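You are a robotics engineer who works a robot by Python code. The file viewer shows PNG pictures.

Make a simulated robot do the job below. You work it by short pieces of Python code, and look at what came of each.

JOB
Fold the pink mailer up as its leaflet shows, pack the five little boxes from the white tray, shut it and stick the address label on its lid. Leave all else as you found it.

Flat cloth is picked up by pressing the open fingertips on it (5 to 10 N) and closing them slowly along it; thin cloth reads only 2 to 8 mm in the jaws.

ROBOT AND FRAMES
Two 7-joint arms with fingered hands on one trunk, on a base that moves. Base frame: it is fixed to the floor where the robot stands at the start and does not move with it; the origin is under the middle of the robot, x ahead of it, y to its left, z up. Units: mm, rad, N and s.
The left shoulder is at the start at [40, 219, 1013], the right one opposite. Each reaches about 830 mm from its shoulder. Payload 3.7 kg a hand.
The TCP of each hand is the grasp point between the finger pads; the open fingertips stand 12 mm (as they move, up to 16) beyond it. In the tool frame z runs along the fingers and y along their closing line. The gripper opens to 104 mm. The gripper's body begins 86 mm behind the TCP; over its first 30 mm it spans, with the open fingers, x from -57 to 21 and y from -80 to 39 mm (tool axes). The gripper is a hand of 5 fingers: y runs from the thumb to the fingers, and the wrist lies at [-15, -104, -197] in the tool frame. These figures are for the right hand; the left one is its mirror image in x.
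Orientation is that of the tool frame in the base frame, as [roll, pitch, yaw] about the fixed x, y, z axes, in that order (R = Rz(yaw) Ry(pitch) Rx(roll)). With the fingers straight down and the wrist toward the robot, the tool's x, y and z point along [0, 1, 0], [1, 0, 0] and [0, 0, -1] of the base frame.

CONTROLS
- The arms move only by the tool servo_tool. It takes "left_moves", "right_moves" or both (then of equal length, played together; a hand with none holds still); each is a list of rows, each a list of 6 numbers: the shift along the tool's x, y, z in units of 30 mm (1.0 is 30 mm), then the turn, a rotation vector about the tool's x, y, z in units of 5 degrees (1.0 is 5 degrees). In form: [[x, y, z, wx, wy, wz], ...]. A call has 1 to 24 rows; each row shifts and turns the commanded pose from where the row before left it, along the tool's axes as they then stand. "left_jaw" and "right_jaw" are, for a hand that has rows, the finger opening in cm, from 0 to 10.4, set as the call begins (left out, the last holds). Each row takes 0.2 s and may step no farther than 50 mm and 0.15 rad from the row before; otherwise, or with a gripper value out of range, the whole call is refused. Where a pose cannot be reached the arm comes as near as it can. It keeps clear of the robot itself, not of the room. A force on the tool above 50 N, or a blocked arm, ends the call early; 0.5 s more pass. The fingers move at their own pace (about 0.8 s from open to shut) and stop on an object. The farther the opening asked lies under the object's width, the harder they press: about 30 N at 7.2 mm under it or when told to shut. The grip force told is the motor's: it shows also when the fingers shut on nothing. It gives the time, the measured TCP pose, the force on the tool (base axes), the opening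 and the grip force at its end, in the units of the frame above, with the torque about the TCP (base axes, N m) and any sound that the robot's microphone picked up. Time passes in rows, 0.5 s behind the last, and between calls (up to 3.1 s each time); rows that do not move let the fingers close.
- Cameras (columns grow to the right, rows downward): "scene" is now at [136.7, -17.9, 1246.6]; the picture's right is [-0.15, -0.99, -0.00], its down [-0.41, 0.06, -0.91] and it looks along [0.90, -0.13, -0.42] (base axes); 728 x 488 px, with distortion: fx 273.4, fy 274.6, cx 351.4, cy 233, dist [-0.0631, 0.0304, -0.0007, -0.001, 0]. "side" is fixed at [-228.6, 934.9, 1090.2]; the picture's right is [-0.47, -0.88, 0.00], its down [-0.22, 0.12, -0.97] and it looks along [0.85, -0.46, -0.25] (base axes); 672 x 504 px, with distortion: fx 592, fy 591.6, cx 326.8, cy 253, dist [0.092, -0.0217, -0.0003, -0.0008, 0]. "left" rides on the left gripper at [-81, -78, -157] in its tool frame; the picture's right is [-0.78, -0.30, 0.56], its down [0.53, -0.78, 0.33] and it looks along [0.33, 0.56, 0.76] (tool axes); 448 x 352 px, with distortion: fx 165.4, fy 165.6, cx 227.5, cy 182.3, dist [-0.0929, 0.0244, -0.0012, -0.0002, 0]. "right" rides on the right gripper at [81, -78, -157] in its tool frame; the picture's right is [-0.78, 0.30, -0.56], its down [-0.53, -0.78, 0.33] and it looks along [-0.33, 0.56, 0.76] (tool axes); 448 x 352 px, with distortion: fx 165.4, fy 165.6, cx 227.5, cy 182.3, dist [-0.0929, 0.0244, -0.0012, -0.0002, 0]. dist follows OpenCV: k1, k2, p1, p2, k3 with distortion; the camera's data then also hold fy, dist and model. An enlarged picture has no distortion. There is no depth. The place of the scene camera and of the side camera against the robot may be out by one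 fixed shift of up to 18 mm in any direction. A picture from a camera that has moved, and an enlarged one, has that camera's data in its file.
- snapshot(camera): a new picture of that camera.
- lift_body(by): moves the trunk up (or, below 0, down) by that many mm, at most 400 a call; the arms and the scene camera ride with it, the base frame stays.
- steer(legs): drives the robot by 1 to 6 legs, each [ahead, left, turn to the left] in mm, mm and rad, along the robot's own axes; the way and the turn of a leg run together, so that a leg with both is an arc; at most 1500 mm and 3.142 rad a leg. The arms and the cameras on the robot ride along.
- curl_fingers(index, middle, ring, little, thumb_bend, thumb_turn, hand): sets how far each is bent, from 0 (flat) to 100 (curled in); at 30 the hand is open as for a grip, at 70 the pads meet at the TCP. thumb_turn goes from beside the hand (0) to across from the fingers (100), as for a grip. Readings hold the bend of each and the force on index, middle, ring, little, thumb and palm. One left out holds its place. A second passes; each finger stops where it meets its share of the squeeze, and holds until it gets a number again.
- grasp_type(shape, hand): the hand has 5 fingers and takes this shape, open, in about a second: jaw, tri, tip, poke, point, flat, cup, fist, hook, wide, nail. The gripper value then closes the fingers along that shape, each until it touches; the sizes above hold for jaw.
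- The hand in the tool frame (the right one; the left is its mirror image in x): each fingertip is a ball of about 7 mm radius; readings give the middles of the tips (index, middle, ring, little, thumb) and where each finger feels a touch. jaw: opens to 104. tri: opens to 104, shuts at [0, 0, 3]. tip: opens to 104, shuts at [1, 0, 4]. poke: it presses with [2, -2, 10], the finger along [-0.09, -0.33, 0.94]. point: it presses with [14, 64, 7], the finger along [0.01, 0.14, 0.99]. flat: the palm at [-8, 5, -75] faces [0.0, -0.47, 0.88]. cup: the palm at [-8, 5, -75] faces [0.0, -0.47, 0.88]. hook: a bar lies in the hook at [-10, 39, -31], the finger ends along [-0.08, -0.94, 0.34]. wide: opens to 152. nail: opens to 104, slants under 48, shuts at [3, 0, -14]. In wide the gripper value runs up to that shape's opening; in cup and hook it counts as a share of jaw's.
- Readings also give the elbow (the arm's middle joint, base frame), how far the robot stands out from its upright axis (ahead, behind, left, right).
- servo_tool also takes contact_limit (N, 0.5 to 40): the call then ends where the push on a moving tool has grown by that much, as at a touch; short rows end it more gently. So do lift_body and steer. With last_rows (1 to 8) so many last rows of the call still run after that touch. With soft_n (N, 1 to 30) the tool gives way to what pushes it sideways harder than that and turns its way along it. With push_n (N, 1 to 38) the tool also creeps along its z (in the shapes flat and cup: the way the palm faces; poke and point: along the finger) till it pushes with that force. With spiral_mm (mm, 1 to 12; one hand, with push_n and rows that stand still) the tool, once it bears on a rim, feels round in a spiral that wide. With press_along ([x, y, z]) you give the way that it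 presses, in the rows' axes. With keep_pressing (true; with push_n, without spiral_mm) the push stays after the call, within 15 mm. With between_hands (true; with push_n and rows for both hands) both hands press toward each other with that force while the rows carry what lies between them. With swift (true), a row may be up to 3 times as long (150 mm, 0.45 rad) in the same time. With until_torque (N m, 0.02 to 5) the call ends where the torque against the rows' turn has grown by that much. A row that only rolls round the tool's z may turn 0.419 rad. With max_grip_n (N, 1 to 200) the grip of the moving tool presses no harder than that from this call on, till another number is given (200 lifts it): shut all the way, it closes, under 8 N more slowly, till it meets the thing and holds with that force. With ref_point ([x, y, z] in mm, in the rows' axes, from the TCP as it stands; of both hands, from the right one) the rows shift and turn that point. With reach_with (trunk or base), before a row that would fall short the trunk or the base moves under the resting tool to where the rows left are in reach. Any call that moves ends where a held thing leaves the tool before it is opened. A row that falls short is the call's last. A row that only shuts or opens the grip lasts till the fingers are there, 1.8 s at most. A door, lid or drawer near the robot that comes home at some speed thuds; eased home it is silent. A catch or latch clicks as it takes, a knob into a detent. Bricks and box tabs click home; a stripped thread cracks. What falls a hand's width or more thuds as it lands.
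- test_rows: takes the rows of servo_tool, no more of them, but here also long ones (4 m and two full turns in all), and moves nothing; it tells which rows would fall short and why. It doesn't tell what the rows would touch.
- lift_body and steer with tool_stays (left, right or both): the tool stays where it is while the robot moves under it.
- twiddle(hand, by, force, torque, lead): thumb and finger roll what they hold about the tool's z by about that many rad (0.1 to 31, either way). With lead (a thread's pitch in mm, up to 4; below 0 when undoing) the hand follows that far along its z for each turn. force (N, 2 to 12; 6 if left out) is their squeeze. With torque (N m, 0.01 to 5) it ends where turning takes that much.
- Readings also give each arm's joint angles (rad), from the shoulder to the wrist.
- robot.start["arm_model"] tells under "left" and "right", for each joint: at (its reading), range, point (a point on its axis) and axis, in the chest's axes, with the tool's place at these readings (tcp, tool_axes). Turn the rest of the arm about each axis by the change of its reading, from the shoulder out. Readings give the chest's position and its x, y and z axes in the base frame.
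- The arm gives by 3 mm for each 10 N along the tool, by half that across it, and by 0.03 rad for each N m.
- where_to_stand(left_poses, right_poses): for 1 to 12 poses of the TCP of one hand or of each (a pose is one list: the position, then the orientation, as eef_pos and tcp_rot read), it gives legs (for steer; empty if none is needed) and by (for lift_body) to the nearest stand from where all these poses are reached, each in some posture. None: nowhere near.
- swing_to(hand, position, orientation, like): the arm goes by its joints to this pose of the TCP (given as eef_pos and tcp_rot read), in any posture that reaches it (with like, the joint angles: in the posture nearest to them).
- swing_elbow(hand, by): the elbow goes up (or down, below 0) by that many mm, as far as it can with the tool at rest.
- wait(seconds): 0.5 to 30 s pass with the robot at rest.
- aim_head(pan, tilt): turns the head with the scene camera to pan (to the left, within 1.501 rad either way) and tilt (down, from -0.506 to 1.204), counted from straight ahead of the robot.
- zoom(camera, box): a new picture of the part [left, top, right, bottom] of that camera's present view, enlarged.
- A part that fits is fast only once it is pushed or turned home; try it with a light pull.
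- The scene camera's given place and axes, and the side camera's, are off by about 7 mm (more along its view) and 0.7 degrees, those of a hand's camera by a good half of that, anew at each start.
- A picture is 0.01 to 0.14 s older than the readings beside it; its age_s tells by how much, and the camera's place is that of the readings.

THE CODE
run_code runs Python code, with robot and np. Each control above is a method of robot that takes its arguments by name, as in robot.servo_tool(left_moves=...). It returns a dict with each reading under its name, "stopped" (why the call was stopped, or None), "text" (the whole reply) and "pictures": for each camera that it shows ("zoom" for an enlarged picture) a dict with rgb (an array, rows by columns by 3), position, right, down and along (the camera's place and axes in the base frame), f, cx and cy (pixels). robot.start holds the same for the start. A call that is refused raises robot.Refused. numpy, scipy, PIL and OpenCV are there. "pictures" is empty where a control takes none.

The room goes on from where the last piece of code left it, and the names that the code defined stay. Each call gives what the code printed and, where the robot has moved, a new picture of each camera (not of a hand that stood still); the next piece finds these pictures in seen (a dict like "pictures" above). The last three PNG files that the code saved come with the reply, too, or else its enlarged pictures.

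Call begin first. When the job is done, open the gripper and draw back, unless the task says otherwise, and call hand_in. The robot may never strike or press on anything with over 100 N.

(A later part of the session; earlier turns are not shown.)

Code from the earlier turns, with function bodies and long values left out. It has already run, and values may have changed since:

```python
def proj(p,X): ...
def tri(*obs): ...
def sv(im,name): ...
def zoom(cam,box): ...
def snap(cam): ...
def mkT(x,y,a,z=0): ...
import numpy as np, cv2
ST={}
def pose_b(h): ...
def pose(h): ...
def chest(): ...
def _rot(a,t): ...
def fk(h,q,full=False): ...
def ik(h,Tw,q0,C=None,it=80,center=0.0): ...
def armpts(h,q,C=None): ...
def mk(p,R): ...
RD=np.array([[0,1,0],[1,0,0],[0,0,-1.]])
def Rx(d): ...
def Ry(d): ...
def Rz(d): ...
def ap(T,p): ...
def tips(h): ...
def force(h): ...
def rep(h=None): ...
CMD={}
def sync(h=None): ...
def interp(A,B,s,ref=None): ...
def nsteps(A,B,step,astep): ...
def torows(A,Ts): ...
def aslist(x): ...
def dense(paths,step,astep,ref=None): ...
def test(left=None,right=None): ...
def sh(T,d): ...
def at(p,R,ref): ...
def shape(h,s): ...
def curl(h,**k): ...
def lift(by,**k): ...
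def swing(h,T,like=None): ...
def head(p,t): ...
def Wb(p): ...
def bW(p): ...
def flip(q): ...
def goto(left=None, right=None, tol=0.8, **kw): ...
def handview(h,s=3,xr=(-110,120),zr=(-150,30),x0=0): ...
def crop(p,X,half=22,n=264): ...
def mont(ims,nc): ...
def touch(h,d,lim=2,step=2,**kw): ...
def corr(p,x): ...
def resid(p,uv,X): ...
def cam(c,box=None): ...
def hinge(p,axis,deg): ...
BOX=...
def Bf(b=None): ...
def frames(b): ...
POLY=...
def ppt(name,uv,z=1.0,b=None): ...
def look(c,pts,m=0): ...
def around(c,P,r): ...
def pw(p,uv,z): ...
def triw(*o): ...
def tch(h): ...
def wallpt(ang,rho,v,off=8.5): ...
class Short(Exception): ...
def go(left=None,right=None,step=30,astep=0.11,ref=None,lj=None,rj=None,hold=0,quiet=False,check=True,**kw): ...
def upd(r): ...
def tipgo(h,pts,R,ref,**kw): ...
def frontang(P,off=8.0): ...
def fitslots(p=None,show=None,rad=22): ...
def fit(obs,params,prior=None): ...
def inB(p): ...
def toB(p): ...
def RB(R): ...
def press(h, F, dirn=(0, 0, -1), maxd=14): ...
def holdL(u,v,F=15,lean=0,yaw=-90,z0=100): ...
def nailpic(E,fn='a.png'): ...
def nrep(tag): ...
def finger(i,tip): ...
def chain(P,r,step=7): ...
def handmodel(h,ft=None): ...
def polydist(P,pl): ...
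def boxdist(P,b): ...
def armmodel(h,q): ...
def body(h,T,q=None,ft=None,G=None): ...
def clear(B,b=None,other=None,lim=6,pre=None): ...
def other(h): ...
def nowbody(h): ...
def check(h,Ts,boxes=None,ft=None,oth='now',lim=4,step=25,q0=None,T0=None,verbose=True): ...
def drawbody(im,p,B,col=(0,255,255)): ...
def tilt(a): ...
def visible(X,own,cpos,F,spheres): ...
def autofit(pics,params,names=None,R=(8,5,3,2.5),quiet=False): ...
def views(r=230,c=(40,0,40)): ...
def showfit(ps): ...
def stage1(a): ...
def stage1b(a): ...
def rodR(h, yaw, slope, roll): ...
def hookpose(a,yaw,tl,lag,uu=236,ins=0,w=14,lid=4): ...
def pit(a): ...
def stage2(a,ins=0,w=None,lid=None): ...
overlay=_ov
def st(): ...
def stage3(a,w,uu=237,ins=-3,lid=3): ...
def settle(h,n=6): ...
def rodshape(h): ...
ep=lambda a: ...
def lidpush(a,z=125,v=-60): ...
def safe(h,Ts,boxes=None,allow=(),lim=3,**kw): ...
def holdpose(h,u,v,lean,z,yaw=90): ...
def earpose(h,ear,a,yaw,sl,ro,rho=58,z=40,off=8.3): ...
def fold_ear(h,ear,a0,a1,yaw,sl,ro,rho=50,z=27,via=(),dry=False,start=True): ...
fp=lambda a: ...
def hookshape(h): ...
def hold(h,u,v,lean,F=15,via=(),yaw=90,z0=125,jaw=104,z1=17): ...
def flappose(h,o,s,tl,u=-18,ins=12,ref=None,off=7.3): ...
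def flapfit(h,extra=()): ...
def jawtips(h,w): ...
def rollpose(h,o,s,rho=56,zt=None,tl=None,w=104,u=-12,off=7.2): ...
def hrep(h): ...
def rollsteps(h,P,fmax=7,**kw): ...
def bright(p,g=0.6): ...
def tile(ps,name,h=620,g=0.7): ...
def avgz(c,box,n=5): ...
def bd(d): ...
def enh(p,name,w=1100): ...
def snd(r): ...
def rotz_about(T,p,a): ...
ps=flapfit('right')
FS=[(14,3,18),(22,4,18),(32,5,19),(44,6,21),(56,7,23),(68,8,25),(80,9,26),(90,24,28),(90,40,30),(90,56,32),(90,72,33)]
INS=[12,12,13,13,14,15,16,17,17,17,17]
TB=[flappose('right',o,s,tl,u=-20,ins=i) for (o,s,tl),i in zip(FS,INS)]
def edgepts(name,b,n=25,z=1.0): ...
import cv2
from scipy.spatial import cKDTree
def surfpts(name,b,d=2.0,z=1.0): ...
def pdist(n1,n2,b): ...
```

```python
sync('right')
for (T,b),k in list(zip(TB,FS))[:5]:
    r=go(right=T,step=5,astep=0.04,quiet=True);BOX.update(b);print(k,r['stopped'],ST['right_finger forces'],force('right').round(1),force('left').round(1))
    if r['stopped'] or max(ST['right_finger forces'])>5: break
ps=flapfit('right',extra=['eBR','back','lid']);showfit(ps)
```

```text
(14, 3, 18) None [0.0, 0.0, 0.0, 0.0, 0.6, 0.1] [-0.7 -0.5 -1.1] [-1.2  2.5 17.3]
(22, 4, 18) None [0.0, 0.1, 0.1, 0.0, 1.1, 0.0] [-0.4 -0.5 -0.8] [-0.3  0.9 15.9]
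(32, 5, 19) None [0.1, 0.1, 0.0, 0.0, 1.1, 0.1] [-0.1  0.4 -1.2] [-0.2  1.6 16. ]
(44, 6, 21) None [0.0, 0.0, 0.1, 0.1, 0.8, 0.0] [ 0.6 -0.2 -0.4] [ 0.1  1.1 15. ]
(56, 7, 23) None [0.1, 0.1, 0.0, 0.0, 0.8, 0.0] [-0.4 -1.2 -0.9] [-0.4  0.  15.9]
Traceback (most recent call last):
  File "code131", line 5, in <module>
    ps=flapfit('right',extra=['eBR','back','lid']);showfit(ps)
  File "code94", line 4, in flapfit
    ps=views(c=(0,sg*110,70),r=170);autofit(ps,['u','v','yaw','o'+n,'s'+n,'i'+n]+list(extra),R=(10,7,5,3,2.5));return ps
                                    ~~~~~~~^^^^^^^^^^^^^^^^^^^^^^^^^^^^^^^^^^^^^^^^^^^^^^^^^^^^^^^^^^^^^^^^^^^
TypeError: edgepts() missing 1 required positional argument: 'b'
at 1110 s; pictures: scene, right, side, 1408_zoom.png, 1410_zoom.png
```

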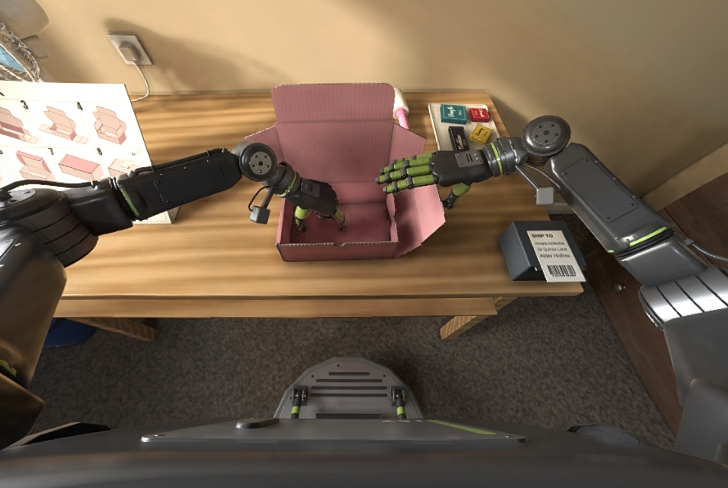

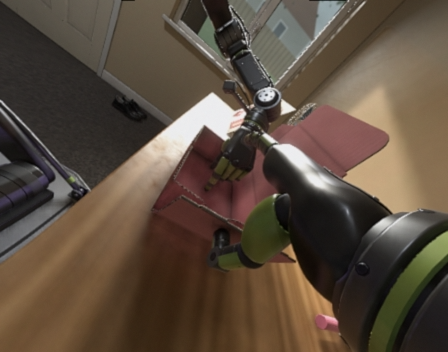

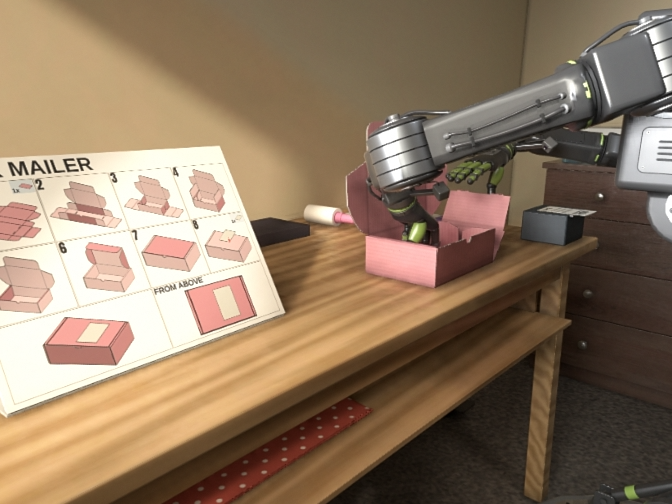

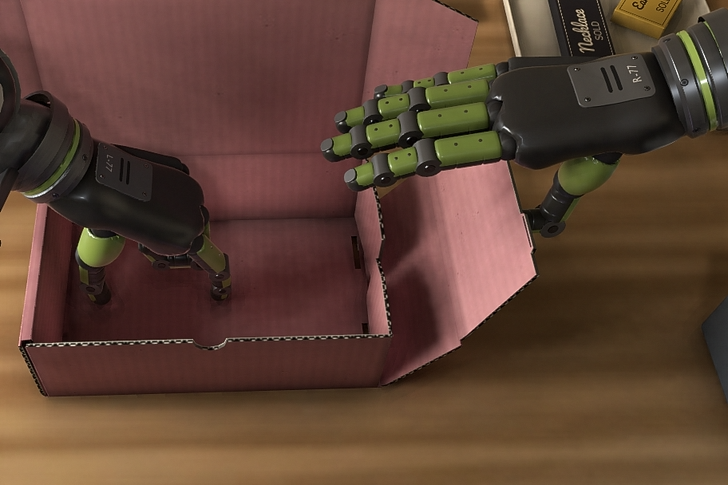

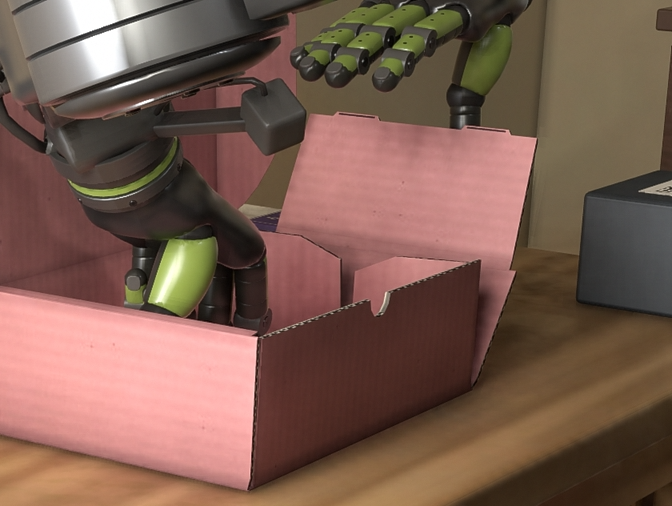

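```python
import dis,types
users=[n for n,f in list(globals().items()) if isinstance(f,types.FunctionType) and 'edgepts' in f.__code__.co_names]
print(users)
def brief(co):
    out=[]
    for ins in dis.get_instructions(co):
        if ins.opname in('RESUME','CACHE','PUSH_NULL','PRECALL','NOT_TAKEN','NOP'):continue
        out.append((('\n%s: '%ins.positions.lineno) if ins.starts_line else '')+(ins.opname.replace('LOAD_','L').replace('STORE_','S').replace('BINARY_','B').lower()+':'+str(ins.argrepr or ins.arg or '')))
    print(' '.join(out))
brief(autofit.__code__)
for c_ in autofit.__code__.co_consts:
    if isinstance(c_,types.CodeType): print('--',c_.co_name);brief(c_)
```

```text
ild_tuple:2 bsubscr: lderef:im lattr:shape lconst:1 bsubscr: lconst:8 bop:- compare_op:< bop:& lfast:uv lconst:None lconst:None build_slice:2 lconst:1 build_tuple:2 bsubscr: lconst:8 compare_op:> bop:& lfast:uv lconst:None lconst:None build_slice:2 lconst:1 build_tuple:2 bsubscr: lderef:im lattr:shape lconst:0 bsubscr: lconst:8 bop:- compare_op:< bop:& bop:&= sfast:v 
36: lglobal:np lattr:linspace + NULL|self lfast:r unary_negative: lfast:r lconst:41 call:3 sfast:off lfast:uv lconst:None lconst:None build_slice:2 lconst:None build_tuple:2 bsubscr: lfast:nn lconst:None lconst:None build_slice:2 lconst:None build_tuple:2 bsubscr: lfast:off lconst:None lconst:None lconst:None build_slice:2 lconst:None build_tuple:3 bsubscr: lderef:s lconst:None lconst:None build_slice:2 lconst:None lconst:None build_tuple:3 bsubscr: bop:* bop:* bop:+ sfast:S_ 
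37: lfast:im lfast:s lfast:t build_tuple:3 lconst:<code object samp at 0x561d191b6630, file "<string>", line 37> make_function: set_function_attribute:closure sfast:samp 
38: lfast:samp lfast:S_ lfast:nn lconst:None lconst:None build_slice:2 lconst:None build_tuple:2 bsubscr: lconst:1.3 bop:* lderef:s lconst:None lconst:None build_slice:2 lconst:None lconst:None build_tuple:3 bsubscr: bop:* bop:+ call:1 sfast:A lfast:samp lfast:S_ lfast:nn lconst:None lconst:None build_slice:2 lconst:None build_tuple:2 bsubscr: lconst:1.3 bop:* lderef:s lconst:None lconst:None build_slice:2 lconst:None lconst:None build_tuple:3 bsubscr: bop:* bop:- call:1 sfast:Bq 
39: lglobal:np lattr:linalg lattr:norm + NULL|self lglobal:np lattr:log + NULL|self lfast:A lconst:15 bop:+ call:1 lglobal:np lattr:log + NULL|self lfast:Bq lconst:15 bop:+ call:1 bop:- lconst:-1 lconst:('axis',) call_kw:2 lconst:3 lglobal:np lattr:abs + NULL|self lglobal:np lattr:log + NULL|self lfast:A lconst:(Ellipsis, 2) bsubscr: lconst:15 bop:+ lfast:A lconst:(Ellipsis, 1) bsubscr: lconst:15 bop:+ bop:/ call:1 lglobal:np lattr:log + NULL|self lfast:Bq lconst:(Ellipsis, 2) bsubscr: lconst:15 bop:+ lfast:Bq lconst:(Ellipsis, 1) bsubscr: lconst:15 bop:+ bop:/ call:1 bop:- call:1 bop:* bop:+ sfast:g 
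40: lglobal:np lattr:clip + NULL|self lfast:g lconst:0.6 lfast:g lattr:max + NULL|self lconst:1 lconst:True lconst:('keepdims',) call_kw:2 bop:* bop:- lconst:0 lconst:None call:3 lglobal:np lattr:exp + NULL|self lfast:off lfast:r bop:/ lconst:2 bop:** unary_negative: call:1 bop:* sfast:w lfast:g lglobal:np lattr:exp + NULL|self lconst:-0.5 lfast:off lfast:r bop:/ lconst:2 bop:** bop:* call:1 bop:* lattr:argmax + NULL|self lconst:1 call:1 sfast:k lfast:w lglobal:np lattr:abs + NULL|self lfast:off lconst:None bsubscr: lfast:off lfast:k bsubscr: lconst:None lconst:None build_slice:2 lconst:None build_tuple:2 bsubscr: bop:- call:1 lconst:2.2 compare_op:< bop:*= sfast:w 
41: lfast:w lfast:off bop:* lattr:sum + NULL|self lconst:1 call:1 lfast:w lattr:sum + NULL|self lconst:1 call:1 lconst:1e-09 bop:+ bop:/ sfast:o lfast:v lfast:g lattr:max + NULL|self lconst:1 call:1 lconst:0.25 compare_op:> bop:&= sfast:v 
42: lderef:M lattr:append + NULL|self lfast_lfast:p, v lfast:uv lfast:nn lfast:o lderef:s bop:* lconst:None lconst:None build_slice:2 lconst:None build_tuple:2 bsubscr: bop:* bop:+ lfast:v bsubscr: lfast:nn lfast:v bsubscr: lderef:s lfast:v bsubscr: build_tuple:5 call:1 pop_top: extended_arg:3 jump_backward:to L17 
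32: end_for: pop_top: 
43: lfast:M lfast:P0 lfast:world lfast:x0 build_tuple:4 lconst:<code object f at 0x7fb1b2ae2430, file "<string>", line 43> make_function: set_function_attribute:closure sfast:f 
46: lglobal:least_squares + NULL lfast:f lfast:x lconst:'cauchy' lconst:1.0 lconst:None lconst:('loss', 'f_scale', 'diff_step') call_kw:5 sfast:rs lfast:rs lattr:x sfast:x extended_arg:3 jump_backward:to L16 
30: end_for: pop_top: 
47: lglobal:BOX lattr:update + NULL|self lglobal:zip + NULL lderef:params lfast:x call:2 get_iter: lfast_and_clear:k lfast_and_clear:v swap:3 build_map: swap:2 get_iter: for_iter:to L21 unpack_sequence:2 sfast_sfast:k, v lfast:k lglobal:float + NULL lfast:v call:1 map_add:2 jump_backward:to L20 end_for: pop_top: swap:3 sfast:v sfast:k call:1 pop_top: 
48: lfast:quiet to_bool: pop_jump_if_true:to L24 lglobal:print + NULL lconst:'fit' lderef:params get_iter: lfast_and_clear:k swap:2 build_map: swap:2 get_iter: for_iter:to L23 sfast_lfast:k, k lglobal:round + NULL lglobal:BOX lfast:k bsubscr: lconst:1 call:2 map_add:2 jump_backward:to L22 end_for: pop_top: swap:2 sfast:k lconst:'n' lglobal:len + NULL lfast_check:rs lattr:fun call:1 lconst:'med' lglobal:np lattr:median + NULL|self lglobal:np lattr:abs + NULL|self lfast:rs lattr:fun call:1 call:1 lattr:round + NULL|self lconst:2 call:1 call:6 pop_top: return_const:None return_const:None 
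None: swap:2 pop_top: 
23: swap:2 sfast:e reraise: 
None: swap:2 pop_top: 
23: swap:2 sfast:e reraise: 
None: swap:2 pop_top: 
23: swap:2 sfast:e reraise: 
None: swap:2 pop_top: 
24: swap:3 sfast:v sfast:h reraise: 
None: swap:2 pop_top: 
24: swap:2 sfast:k reraise: 
None: swap:2 pop_top: 
29: swap:2 sfast:p reraise: 
None: swap:2 pop_top: 
47: swap:3 sfast:v sfast:k reraise: 
None: swap:2 pop_top: 
48: swap:2 sfast:k reraise:
-- world

None: copy_free_vars:2 
26: lglobal:frames + NULL lglobal:dict + NULL lglobal:BOX build_tuple:1 build_map: lglobal:dict + NULL lglobal:zip + NULL lderef:params lfast:x call:2 call:1 dict_merge:1 call_function_ex:1 call:1 sfast:F lglobal:np lattr:zeros_like + NULL|self lfast:P call:1 sfast:X 
27: lglobal:set + NULL lderef:own call:1 get_iter: for_iter:to L2 sfast:n lglobal:ap + NULL lfast_lfast:F, n bsubscr: lfast:P lderef:own lfast:n compare_op:== bsubscr: call:2 lfast:X lderef:own lfast:n compare_op:== ssubscr: jump_backward:to L1 end_for: pop_top: 
28: lfast_lfast:X, F build_tuple:2 return_value:
-- samp

None: copy_free_vars:3 lglobal:np lattr:stack + NULL|self lglobal:range + NULL lconst:3 call:1 get_iter: lfast_and_clear:k lfast_and_clear:j swap:3 build_list: swap:2 get_iter: for_iter:to L4 sfast:k lglobal:np lattr:mean + NULL|self lconst:(-2, -1, 0, 1, 2) get_iter: lfast_and_clear:j swap:2 build_list: swap:2 get_iter: for_iter:to L3 sfast:j lglobal:map_coordinates + NULL lderef:im lconst:Ellipsis lfast:k build_tuple:2 bsubscr: lfast:Q lconst:(Ellipsis, 1) bsubscr: lderef:t lconst:None lconst:None build_slice:2 lconst:1 lconst:2 build_slice:2 build_tuple:2 bsubscr: lfast:j bop:* lderef:s lconst:None lconst:None build_slice:2 lconst:None build_tuple:2 bsubscr: bop:* bop:+ lfast:Q lconst:(Ellipsis, 0) bsubscr: lderef:t lconst:None lconst:None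 build_slice:2 lconst:0 lconst:1 build_slice:2 build_tuple:2 bsubscr: lfast:j bop:* lderef:s lconst:None lconst:None build_slice:2 lconst:None build_tuple:2 bsubscr: bop:* bop:+ build_list:2 lconst:1 lconst:'nearest' lconst:('order', 'mode') call_kw:4 list_append:2 jump_backward:to L2 end_for: pop_top: swap:2 sfast:j lconst:0 call:2 list_append:2 jump_backward:to L1 end_for: pop_top: swap:3 sfast:j sfast:k lconst:-1 call:2 return_value: 
None: swap:2 pop_top: 
37: swap:2 sfast:j reraise: 
None: swap:2 pop_top: 
37: swap:3 sfast:j sfast:k reraise:
-- f

None: copy_free_vars:4 
44: lderef:world lfast:x lderef:P0 call:2 unpack_sequence:2 sfast_sfast:X, _ 
45: lglobal:np lattr:concatenate + NULL|self lderef:M get_iter: lfast_and_clear:p lfast_and_clear:v lfast_and_clear:u_ lfast_and_clear:n_ lfast_and_clear:s_ swap:6 build_list: swap:2 get_iter: for_iter:to L3 unpack_sequence:5 sfast_sfast:p, v sfast_sfast:u_, n_ sfast_lfast:s_, v lattr:any + NULL|self call: to_bool: pop_jump_if_true:to L2 jump_backward:to L1 lglobal:proj + NULL lfast:p lglobal:Wb + NULL lfast_lfast:X, v bsubscr: call:1 call:2 lfast:u_ bop:- lfast:n_ bop:* lattr:sum + NULL|self lconst:1 call:1 lfast:s_ bop:/ list_append:2 jump_backward:to L1 end_for: pop_top: swap:6 sfast:s_ sfast:n_ sfast:u_ sfast:v sfast:p lfast:x lderef:x0 bop:- lconst:0.02 bop:* build_list:1 bop:+ call:1 return_value: 
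None: swap:2 pop_top: 
45: swap:6 sfast:s_ sfast:n_ sfast:u_ sfast:v sfast:p reraise:
at 1110 s; pictures: none, as the robot has not moved
```

```python
import io,contextlib
s_=io.StringIO()
with contextlib.redirect_stdout(s_): brief(autofit.__code__)
print(users);print(s_.getvalue().split('\n36:')[0])
import gc
olds=[o_ for o_ in gc.get_objects() if isinstance(o_,types.FunctionType) and o_.__name__=='edgepts']
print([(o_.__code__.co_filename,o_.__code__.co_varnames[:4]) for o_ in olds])
```

```text
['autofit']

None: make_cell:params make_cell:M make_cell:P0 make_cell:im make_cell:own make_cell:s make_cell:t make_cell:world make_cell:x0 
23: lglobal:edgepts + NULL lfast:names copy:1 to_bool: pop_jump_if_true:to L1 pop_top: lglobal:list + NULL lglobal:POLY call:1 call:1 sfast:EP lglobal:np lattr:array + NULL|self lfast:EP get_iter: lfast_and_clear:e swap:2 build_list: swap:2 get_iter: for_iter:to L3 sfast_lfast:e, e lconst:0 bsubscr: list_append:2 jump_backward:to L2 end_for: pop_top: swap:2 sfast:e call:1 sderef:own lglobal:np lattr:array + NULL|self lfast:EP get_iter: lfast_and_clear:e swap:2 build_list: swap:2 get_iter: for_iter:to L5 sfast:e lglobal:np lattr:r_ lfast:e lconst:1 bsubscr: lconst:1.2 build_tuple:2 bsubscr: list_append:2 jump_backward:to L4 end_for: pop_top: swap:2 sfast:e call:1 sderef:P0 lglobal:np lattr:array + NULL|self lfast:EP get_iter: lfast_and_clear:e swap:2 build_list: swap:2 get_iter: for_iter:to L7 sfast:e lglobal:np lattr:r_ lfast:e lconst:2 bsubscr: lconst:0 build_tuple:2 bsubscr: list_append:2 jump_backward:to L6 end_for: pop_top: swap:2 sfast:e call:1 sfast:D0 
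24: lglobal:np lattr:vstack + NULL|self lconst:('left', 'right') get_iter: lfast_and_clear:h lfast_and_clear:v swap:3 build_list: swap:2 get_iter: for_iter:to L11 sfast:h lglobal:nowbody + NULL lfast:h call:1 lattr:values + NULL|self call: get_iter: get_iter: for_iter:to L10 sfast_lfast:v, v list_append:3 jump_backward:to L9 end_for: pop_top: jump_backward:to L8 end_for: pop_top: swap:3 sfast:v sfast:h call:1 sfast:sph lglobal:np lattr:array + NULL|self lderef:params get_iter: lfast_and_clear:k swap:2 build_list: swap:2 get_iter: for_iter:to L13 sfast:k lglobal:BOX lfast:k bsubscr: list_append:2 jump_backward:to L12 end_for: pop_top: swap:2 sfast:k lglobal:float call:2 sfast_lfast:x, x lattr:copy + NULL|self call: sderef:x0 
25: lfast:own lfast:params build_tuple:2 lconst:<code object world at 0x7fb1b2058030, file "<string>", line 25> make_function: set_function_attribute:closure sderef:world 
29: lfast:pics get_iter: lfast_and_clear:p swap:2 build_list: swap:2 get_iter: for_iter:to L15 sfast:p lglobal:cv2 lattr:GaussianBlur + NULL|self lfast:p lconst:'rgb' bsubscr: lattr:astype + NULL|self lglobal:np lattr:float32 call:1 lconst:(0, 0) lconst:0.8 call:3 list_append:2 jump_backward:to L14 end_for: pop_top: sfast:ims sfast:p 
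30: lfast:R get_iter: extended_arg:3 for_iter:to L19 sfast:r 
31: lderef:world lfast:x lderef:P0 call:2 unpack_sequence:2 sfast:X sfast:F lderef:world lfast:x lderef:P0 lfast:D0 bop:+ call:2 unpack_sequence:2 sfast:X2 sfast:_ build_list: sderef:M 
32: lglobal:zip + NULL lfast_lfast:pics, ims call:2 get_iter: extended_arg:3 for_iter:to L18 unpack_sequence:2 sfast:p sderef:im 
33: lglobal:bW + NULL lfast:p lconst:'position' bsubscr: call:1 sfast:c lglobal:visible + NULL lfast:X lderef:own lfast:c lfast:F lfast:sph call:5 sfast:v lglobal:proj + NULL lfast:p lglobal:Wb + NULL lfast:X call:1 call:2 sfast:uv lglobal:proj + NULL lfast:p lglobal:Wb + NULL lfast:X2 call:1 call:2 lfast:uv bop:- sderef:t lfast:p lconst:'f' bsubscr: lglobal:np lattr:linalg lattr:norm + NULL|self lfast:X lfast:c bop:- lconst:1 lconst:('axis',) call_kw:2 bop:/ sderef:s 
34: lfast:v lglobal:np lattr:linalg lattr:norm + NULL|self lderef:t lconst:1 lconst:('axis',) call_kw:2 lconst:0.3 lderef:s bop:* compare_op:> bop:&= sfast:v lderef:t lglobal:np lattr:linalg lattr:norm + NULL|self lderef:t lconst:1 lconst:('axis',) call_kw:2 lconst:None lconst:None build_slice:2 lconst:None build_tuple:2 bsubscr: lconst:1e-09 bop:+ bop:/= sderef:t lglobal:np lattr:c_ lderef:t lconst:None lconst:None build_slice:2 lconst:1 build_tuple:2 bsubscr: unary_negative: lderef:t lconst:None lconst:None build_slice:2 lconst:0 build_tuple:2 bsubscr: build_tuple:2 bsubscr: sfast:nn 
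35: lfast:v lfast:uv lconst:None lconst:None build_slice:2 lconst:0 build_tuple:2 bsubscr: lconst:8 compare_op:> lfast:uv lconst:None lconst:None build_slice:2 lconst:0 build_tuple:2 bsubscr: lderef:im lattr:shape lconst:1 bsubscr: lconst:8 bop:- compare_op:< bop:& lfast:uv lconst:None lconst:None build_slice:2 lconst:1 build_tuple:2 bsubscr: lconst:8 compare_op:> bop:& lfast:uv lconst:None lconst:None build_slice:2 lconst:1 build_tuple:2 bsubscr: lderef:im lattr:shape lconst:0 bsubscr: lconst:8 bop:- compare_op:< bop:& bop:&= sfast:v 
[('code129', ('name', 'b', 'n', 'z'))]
at 1110 s; pictures: none, as the robot has not moved
```

```python
def edgepts(names,sp=9.0):
    out=[]
    for n in names:
        P_=np.array(POLY[n],float)
        for i in range(len(P_)):
            a_,b_=P_[i],P_[(i+1)%len(P_)];L=np.linalg.norm(b_-a_)
            if L<10: continue
            m=max(1,int((L-6)/sp));d_=(b_-a_)/L
            for t_ in (np.linspace(5,L-5,m) if m>1 else [L/2]): out.append((n,a_+d_*t_,d_))
    return out
ps=flapfit('right',extra=['eBR','back','lid'])
for (o,s,tl),i in [((44,5,21),14),((32,4,19),13),((22,2,18),13)]:
    T,b=flappose('right',o,s,tl,u=-20,ins=i);go(right=T,step=6,astep=0.04,quiet=True);print(ST['right_finger forces'])
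BOX.update(oR=29,sR=0,iR=0)
ps=flapfit('right',extra=['eBR','back','lid']);showfit(ps)
```

```text
fit {'u': 18.6, 'v': 18.8, 'yaw': 2.1, 'oR': 53.6, 'sR': 40.9, 'iR': -30.1, 'eBR': 86.9, 'back': 87.5, 'lid': -2.4} n 589 med 0.49
[0.1, 0.0, 0.0, 0.0, 0.4, 0.0]
[0.0, 0.0, 0.0, 0.0, 0.0, 0.0]
[0.1, 0.1, 0.0, 0.2, 0.0, 0.0]
fit {'u': 18.7, 'v': 18.8, 'yaw': 2.1, 'oR': 28.6, 'sR': 10.8, 'iR': -10.9, 'eBR': 84.8, 'back': 87.3, 'lid': -2.0} n 581 med 0.45
at 1114 s; pictures: scene, right, side, a.png, b.png
```

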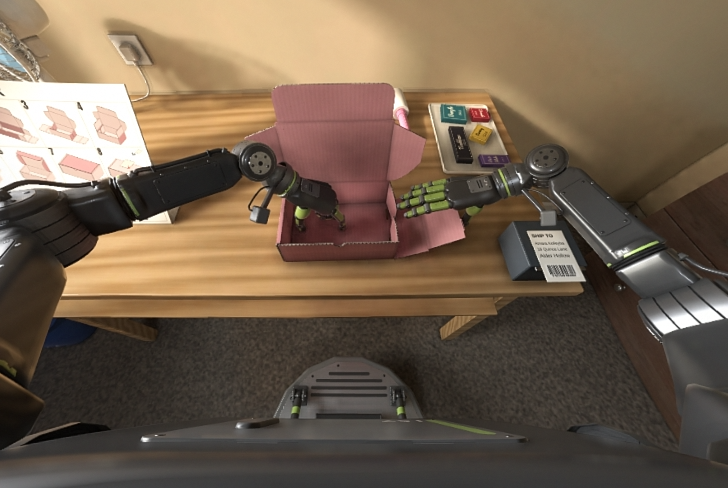

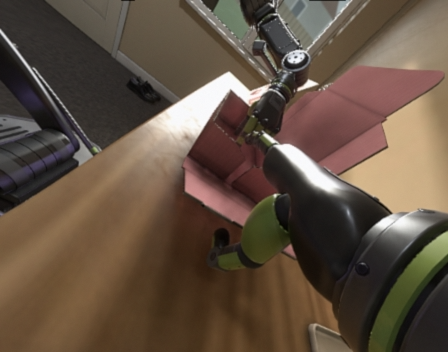

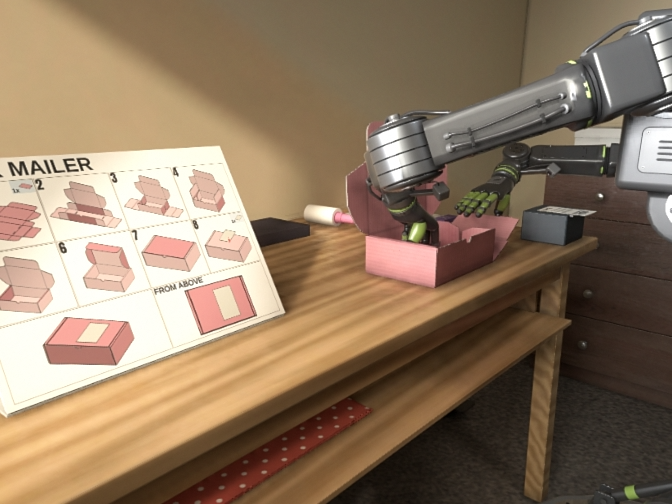

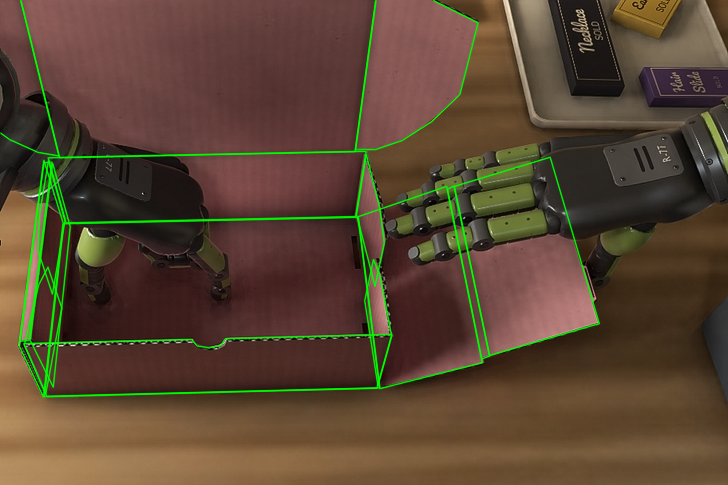

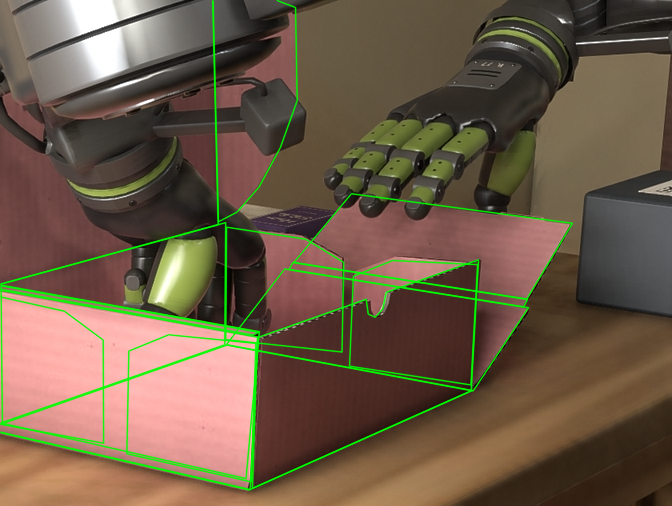

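```python
BOX.update(sR=0,iR=0)
mid=np.array(ST['right_fingertips'][1])
for yaw,tl in [(0,25),(15,25),(30,25),(15,10)]:
    RW=RB(Rz(yaw)@Ry(-tl)@RD)
    Ts=[sh(CMD['right'],bd([0,-32,0])),sh(CMD['right'],bd([0,-32,110])),at(inB([10,-160,200]),RB(Rz(50)@Ry(-tl)@RD),mid),at(inB([35,-156,162]),RW,mid),at(inB([150,-156,162]),RW,mid)]
    print(yaw,tl);q,res=check('right',Ts,lim=12)
```

```text
0 25
0 q [ 0.69  0.87 -0.73  1.35  2.   -1.37 -1.47] margin 0.64  {}
1 q [ 0.84  0.95 -0.69  1.5   2.05 -1.46 -1.23] margin 0.55  {}
2 q [ 0.41  1.35 -0.67  2.15  1.68 -0.43 -0.48] margin 0.36  {}
3 q [ 0.16  0.53 -0.71  2.42 -0.27 -1.41  0.84] margin 0.07  {}
4 q [ 0.42  0.43 -0.66  2.04 -0.1  -1.26  0.78] margin 0.17  {'middle/wR': -9.0, 'index/wR': -8.3, 'ring/wR': -8.7, 'little/wR': 7.8, 'palm/wR': 12.0}
15 25
0 q [ 0.69  0.87 -0.73  1.35  2.   -1.37 -1.47] margin 0.64  {}
1 q [ 0.84  0.95 -0.69  1.5   2.05 -1.46 -1.23] margin 0.55  {}
2 q [ 0.41  1.35 -0.67  2.15  1.68 -0.43 -0.48] margin 0.36  {}
3 q [ 0.13  0.81 -0.58  2.42  0.09 -1.05  0.77] margin 0.1  {}
4 q [ 0.45  0.67 -0.64  2.03  0.27 -0.96  0.62] margin 0.17  {'middle/wR': -8.7, 'ring/wR': -2.8, 'index/wR': -8.8, 'palm/wR': 5.5}
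30 25
0 q [ 0.69  0.87 -0.73  1.35  2.   -1.37 -1.47] margin 0.64  {}
1 q [ 0.84  0.95 -0.69  1.5   2.05 -1.46 -1.23] margin 0.55  {}
2 q [ 0.41  1.35 -0.67  2.15  1.68 -0.43 -0.48] margin 0.36  {}
3 q [ 0.18  1.09 -0.56  2.3   0.49 -0.65  0.57] margin 0.21  {}
4 q [ 0.58  0.88 -0.75  1.9   0.77 -0.64  0.29] margin 0.28  {'middle/wR': -8.5, 'ring/wR': 0.3, 'index/wR': -7.7, 'palm/wR': 10.0}
15 10
0 q [ 0.69  0.87 -0.73  1.35  2.   -1.37 -1.47] margin 0.64  {}
1 q [ 0.84  0.95 -0.69  1.5   2.05 -1.46 -1.23] margin 0.55  {}
2 q [ 0.71  1.29 -0.73  2.18  1.51 -0.87 -0.16] margin 0.33  {}
3 q [ 0.64  0.95 -0.87  2.43  0.5  -1.35  0.92] margin 0.08  {}
4 q [ 0.82  0.77 -0.88  2.01  0.62 -1.23  0.7 ] margin 0.16  {'middle/wR': -8.4, 'ring/wR': -3.2, 'index/wR': -7.8, 'palm/wR': 0.7}
at 1114 s; pictures: none, as the robot has not moved
```

```python
RW=RB(Rz(30)@Ry(-25)@RD)
Ts=[sh(CMD['right'],bd([0,-32,0])),sh(CMD['right'],bd([0,-32,110])),at(inB([10,-160,200]),RB(Rz(50)@Ry(-25)@RD),mid),at(inB([40,-156,162]),RW,mid)]
goto(right=Ts,step=20)
for u_ in (70,90,110,125):
    r=go(right=at(inB([u_,-156,162]),RW,mid),step=6,quiet=True);print(u_,r['stopped'],ST['right_finger forces'],force('right').round(1),force('left').round(1))
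    if r['stopped'] or max(ST['right_finger forces'])>6: break
BOX.update(lid=-14,wR=-3)
ps=views(c=(60,-60,120),r=230);autofit(ps,['lid','wR','back'],R=(20,14,10,7,5,3));showfit(ps);hrep('right')
```

```text
70 None [0.0, 0.1, 0.4, 0.0, 0.1, 0.0] [0.2 0.8 0.2] [ 0.5 -0.7 15.9]
90 None [0.0, 0.0, 1.3, 0.0, 0.0, 0.1] [-1.4 -0.7  0. ] [ 1.4 -0.9 15.1]
110 None [0.1, 1.5, 0.1, 0.1, 0.1, 0.0] [-2.  -0.3  0.1] [ 1.5  0.7 16.5]
125 None [0.0, 1.6, 0.0, 0.0, 0.1, 0.1] [-1.9 -0.2 -1.1] [ 0.7 -0.6 14.8]
fit {'lid': -10.2, 'wR': -17.3, 'back': 83.8} n 735 med 0.82
   tips [[100.0, -146.0, 161.7], [122.1, -156.1, 166.5], [10.7, -209.1, 101.2]] ff [0.0, 1.6, 0.0, 0.0, 0.1, 0.1] w 110.7 F [-1.9 -0.2 -1.1]
at 1126 s; pictures: scene, right, side, a.png, b.png
```

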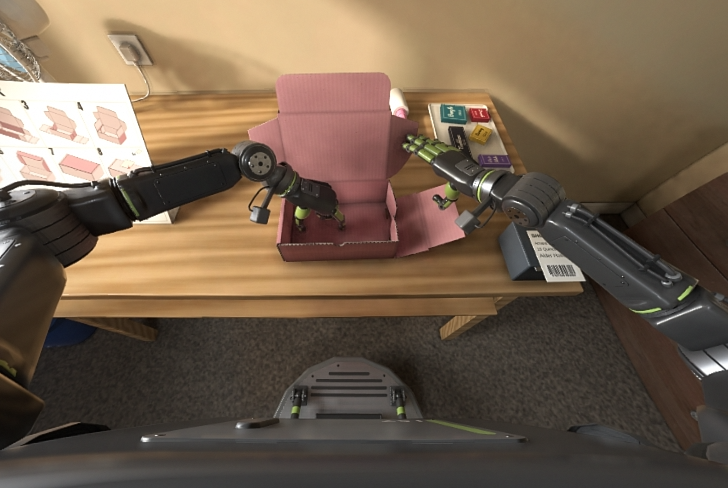

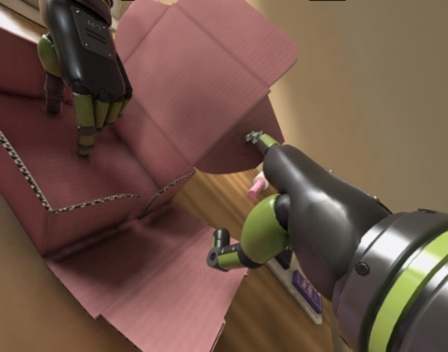

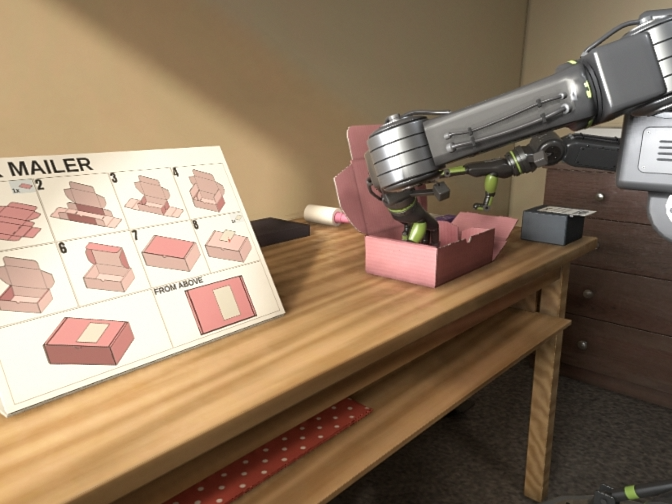

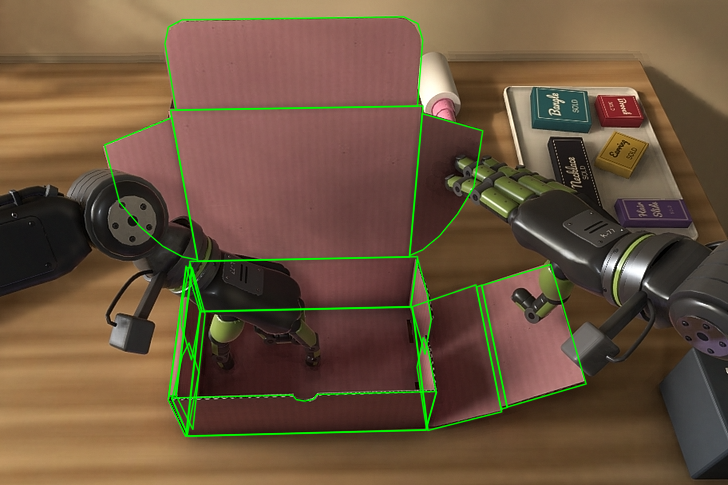

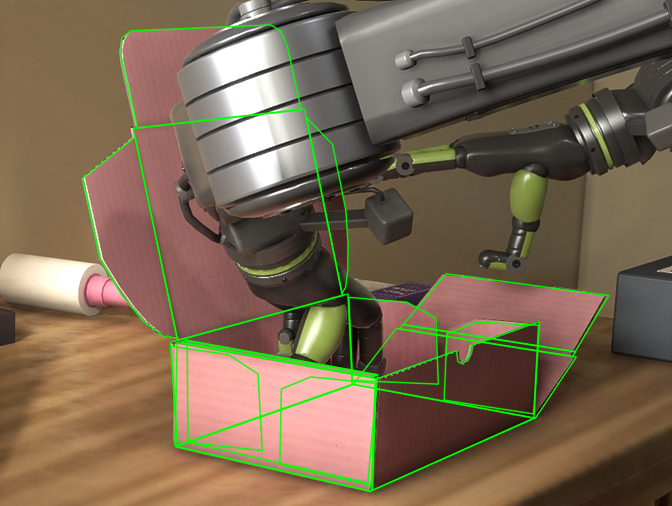

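```python
for u_ in (137,100,50):
    r=go(right=at(inB([u_,-154,162]),RW,mid),step=6,quiet=True);print(u_,r['stopped'],ST['right_finger forces'],force('right').round(1),force('left').round(1))
BOX.update(lid=-4,wR=0,back=86)
ps=views(c=(60,-60,120),r=230);autofit(ps,['lid','wR','back'],R=(14,10,7,5,3));autofit(ps,['u','v','yaw','lid','wR','back','oR','eBR','eFR','wL','tuck'],R=(4,3,2.5));showfit(ps)
for o,s in [(68,8),(74,8),(80,9),(86,12),(90,24)]:
    b=dict(BOX,oR=o,sR=s/2,iR=s/2);print(o,s,pdist('iR','wR',b),pdist('oR','wR',b))
```

```text
137 None [0.1, 2.2, 0.1, 0.0, 0.0, 0.0] [-1.8 -1.2  0.6] [ 2.2  0.2 15.7]
100 None [0.0, 0.6, 0.0, 0.1, 0.0, 0.0] [-1.  -0.1  0. ] [ 2.2 -0.5 14.5]
50 None [0.0, 0.0, 0.0, 0.1, 0.0, 0.0] [0.5 0.1 0. ] [ 1.5  1.  16.5]
fit {'lid': -1.8, 'wR': -10.5, 'back': 84.4} n 670 med 1.16
fit {'u': 20.7, 'v': 18.7, 'yaw': 3.1, 'lid': -4.5, 'wR': -5.9, 'back': 86.7, 'oR': 28.7, 'eBR': 84.5, 'eFR': 90.9, 'wL': -2.0, 'tuck': -0.4} n 674 med 0.53
68 8 (np.float64(16.8), array([  76., -159.,  100.])) (np.float64(22.5), array([  80., -152.,   72.]))
74 8 (np.float64(12.9), array([  76., -147.,   93.])) (np.float64(16.3), array([  80., -144.,   75.]))
80 9 (np.float64(10.5), array([  76., -137.,   87.])) (np.float64(10.8), array([  80., -137.,   77.]))
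86 12 (np.float64(8.7), array([  76., -129.,   84.])) (np.float64(6.5), array([  80., -129.,   78.]))
90 24 (np.float64(8.2), array([  76., -122.,   84.])) (np.float64(5.1), array([  80., -123.,   78.]))
at 1131 s; pictures: scene, right, left, side, a.png, b.png
```

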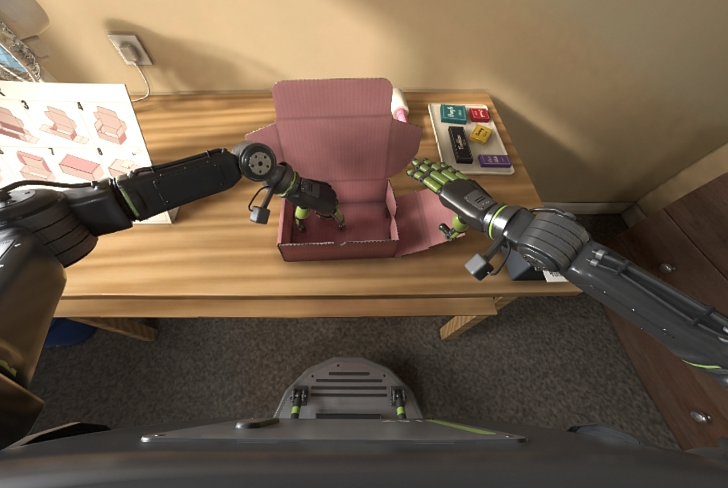

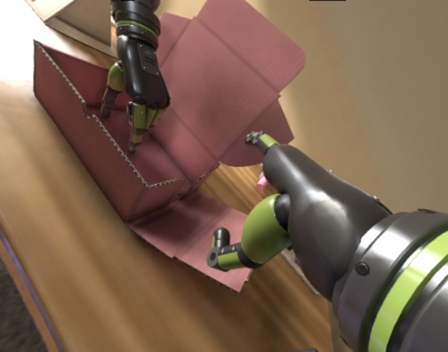

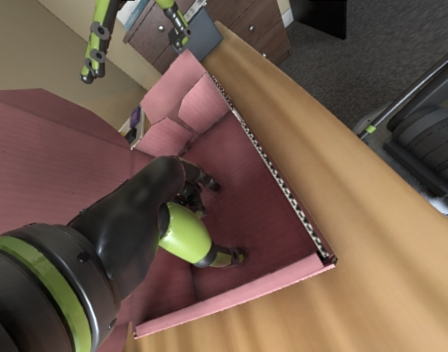

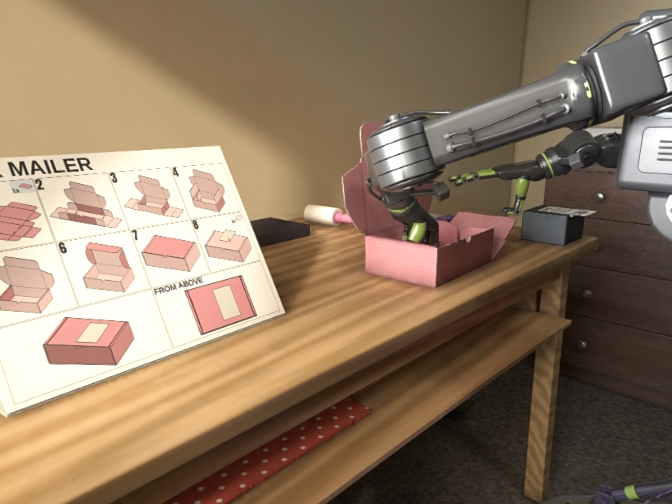

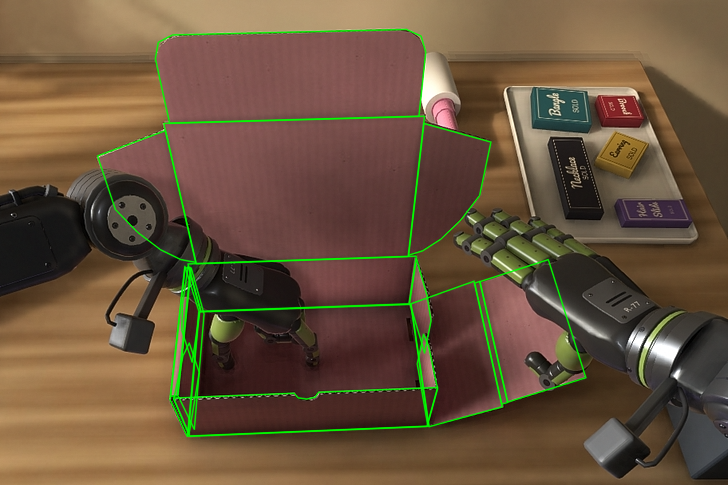

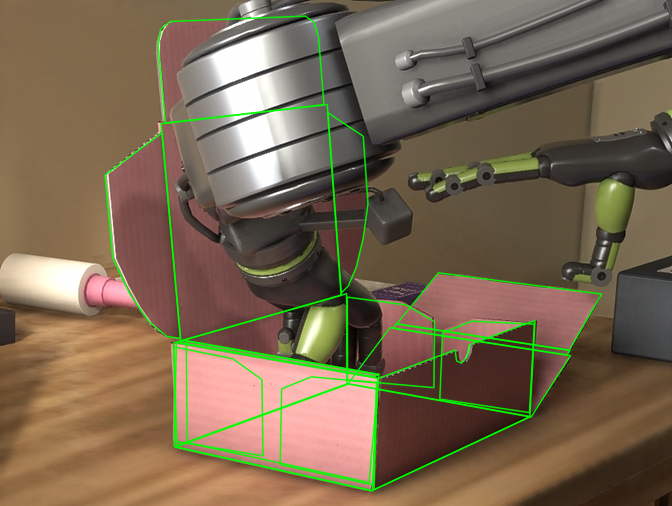

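```python
T0,b=flappose('right',22,2,18,u=-20,ins=15)
Ts=[at(inB([10,-160,200]),RB(Rz(50)@Ry(-25)@RD),mid),sh(T0,bd([0,-36,110])),sh(T0,bd([0,-36,0])),T0]
safe('right',Ts,lim=3)
goto(right=Ts[:2],step=20);goto(right=Ts[2:],step=8)
FS2=[(32,5,19),(44,6,21),(56,7,23),(68,8,25),(80,9,26),(90,24,28)]
for (o,s,tl),i in zip(FS2,[14,14,15,16,17,17]):
    T,b=flappose('right',o,s,tl,u=-20,ins=i)
    r=go(right=T,step=5,astep=0.04,quiet=True);BOX.update(b);print((o,s),r['stopped'],ST['right_finger forces'],force('right').round(1),force('left').round(1))
    if r['stopped'] or max(ST['right_finger forces'])>5: break
ps=views(c=(0,-110,70),r=170);autofit(ps,['u','v','yaw','oR','iR'],R=(10,7,5,3,2.5));showfit(ps)
```

```text
(32, 5) None [0.0, 0.1, 0.0, 0.1, 0.2, 0.1] [-0.  -0.1 -1.3] [ 0.5 -0.3 16.3]
(44, 6) None [0.0, 0.0, 0.0, 0.1, 0.5, 0.0] [-0.  -0.7  0. ] [ 0.3  0.9 15.6]
(56, 7) None [0.0, 0.0, 0.1, 0.0, 0.8, 0.0] [-0.3 -0.6 -0.1] [ 0.3 -0.1 15.5]
(68, 8) None [0.0, 0.0, 0.0, 0.0, 0.7, 0.0] [ 1.5 -0.5 -0.8] [-0.1 -0.9 16. ]
(80, 9) None [0.0, 0.0, 0.0, 0.0, 0.7, 0.0] [0.4 0.1 0.1] [ 0.9 -1.  15. ]
(90, 24) None [0.0, 0.1, 0.0, 0.1, 1.6, 0.0] [-0.2 -1.3  0.2] [ 0.2  0.2 16.4]
fit {'u': 20.3, 'v': 18.6, 'yaw': 3.0, 'oR': 89.8, 'iR': 15.6} n 536 med 0.54
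at 1153 s; pictures: scene, right, side, a.png, b.png
```

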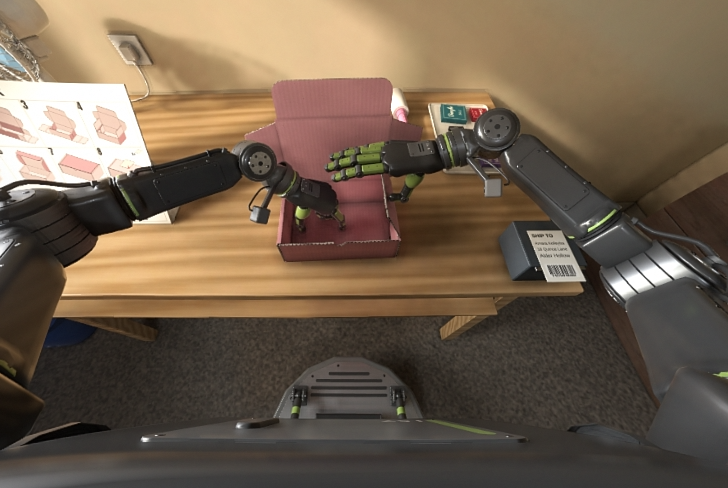

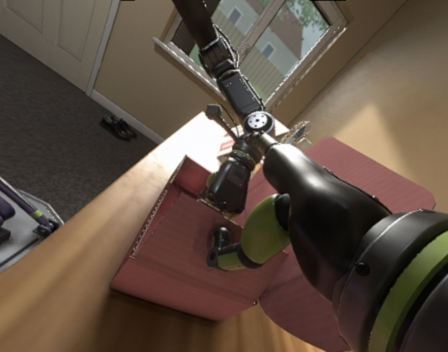

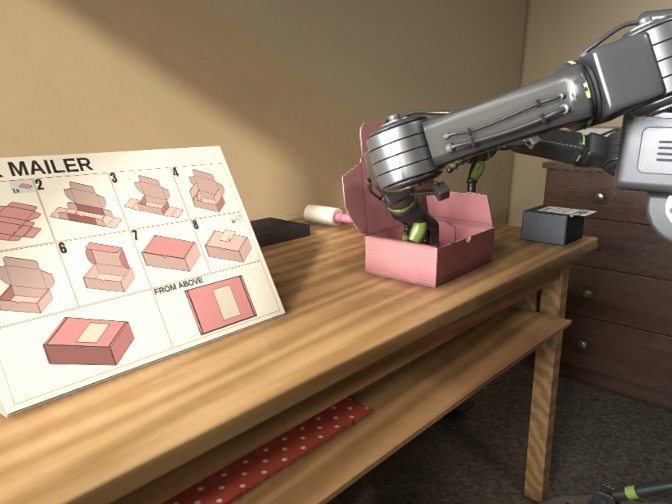

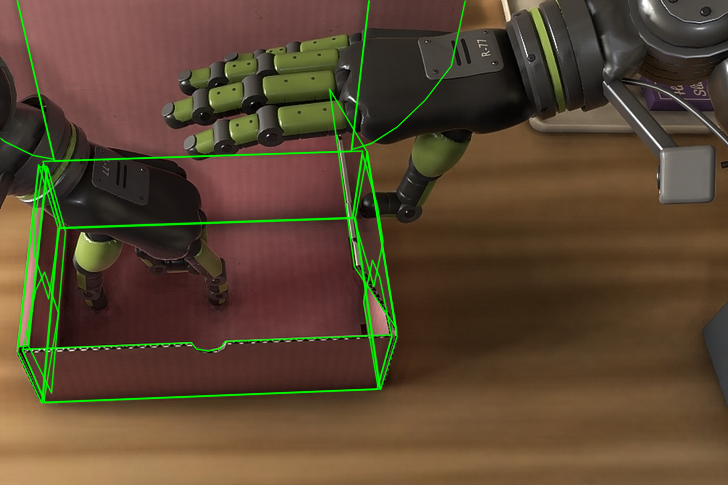

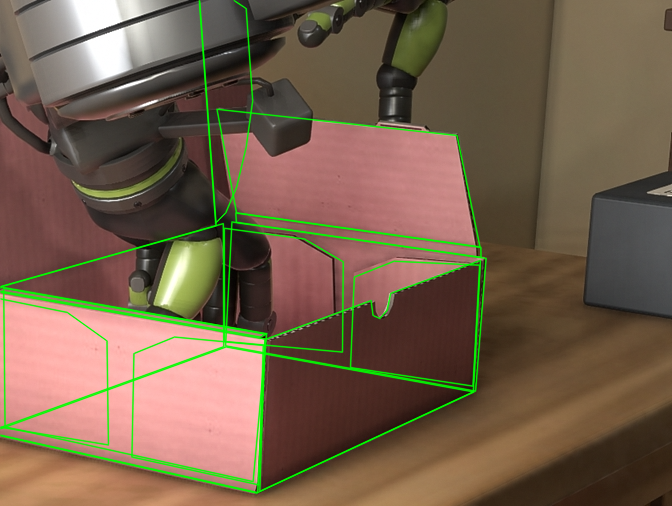

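```python
BOX.update(eBR=89)
for (o,s,tl),i in zip([(90,40,30),(90,56,32),(90,72,33)],[17,17,17]):
    T,b=flappose('right',o,s,tl,u=-20,ins=i)
    safe('right',[T],[b],allow=('thumb/iR',))
    r=go(right=T,step=5,astep=0.04,quiet=True);BOX.update(b);print((o,s),r['stopped'],ST['right_finger forces'],force('right').round(1),force('left').round(1))
    if r['stopped'] or max(ST['right_finger forces'])>5: break
ps=views(c=(0,-110,70),r=170);autofit(ps,['u','v','yaw','oR','iR'],R=(10,7,5,3,2.5));showfit(ps)
for (o,s,tl) in [(90,56,32),(84,42,31),(70,36,30),(54,30,30)]:
    T,b=flappose('right',o,s,tl,u=-20,ins=17)
    r=go(right=T,step=6,astep=0.04,quiet=True);print((o,s),r['stopped'],ST['right_finger forces'])
BOX.update(oR=66,sR=20,iR=14)
T=CMD['right'];Ts=[sh(T,bd([0,-25,5])),sh(T,bd([0,-35,70]))]
safe('right',Ts,allow=('thumb/iR',));goto(right=Ts,step=12)
ps=views(c=(0,-110,70),r=170);autofit(ps,['u','v','yaw','oR','iR','eBR','eFR'],R=(10,7,5,3,2.5));tile([overlay(p) for p in ps] if False else ps,'c.png',480,1)
```

```text
(90, 40) None [0.0, 0.1, 0.0, 0.0, 2.0, 0.0] [ 0.2 -1.6  0.2] [ 0.7 -0.8 15.1]
(90, 56) None [0.0, 0.0, 0.1, 0.1, 2.1, 0.1] [ 0.4 -2.2  1.3] [ 0.6  0.3 16. ]
(90, 72) None [0.0, 0.0, 0.0, 0.1, 2.0, 0.0] [-0.6 -0.7  1.4] [ 1.1 -0.9 15. ]
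fit {'u': 20.4, 'v': 18.5, 'yaw': 3.0, 'oR': 89.5, 'iR': 36.4} n 559 med 0.65
(90, 56) None [0.0, 0.1, 0.0, 0.0, 0.9, 0.0]
(84, 42) None [0.1, 0.0, 0.0, 0.1, 0.4, 0.0]
(70, 36) None [0.1, 0.0, 0.0, 0.1, 0.2, 0.0]
(54, 30) None [0.0, 0.0, 0.1, 0.0, 0.0, 0.0]
fit {'u': 20.4, 'v': 18.8, 'yaw': 3.2, 'oR': 66.5, 'iR': 10.9, 'eBR': 88.3, 'eFR': 91.8} n 642 med 0.65
at 1167 s; pictures: scene, right, side, a.png, b.png, c.png
```

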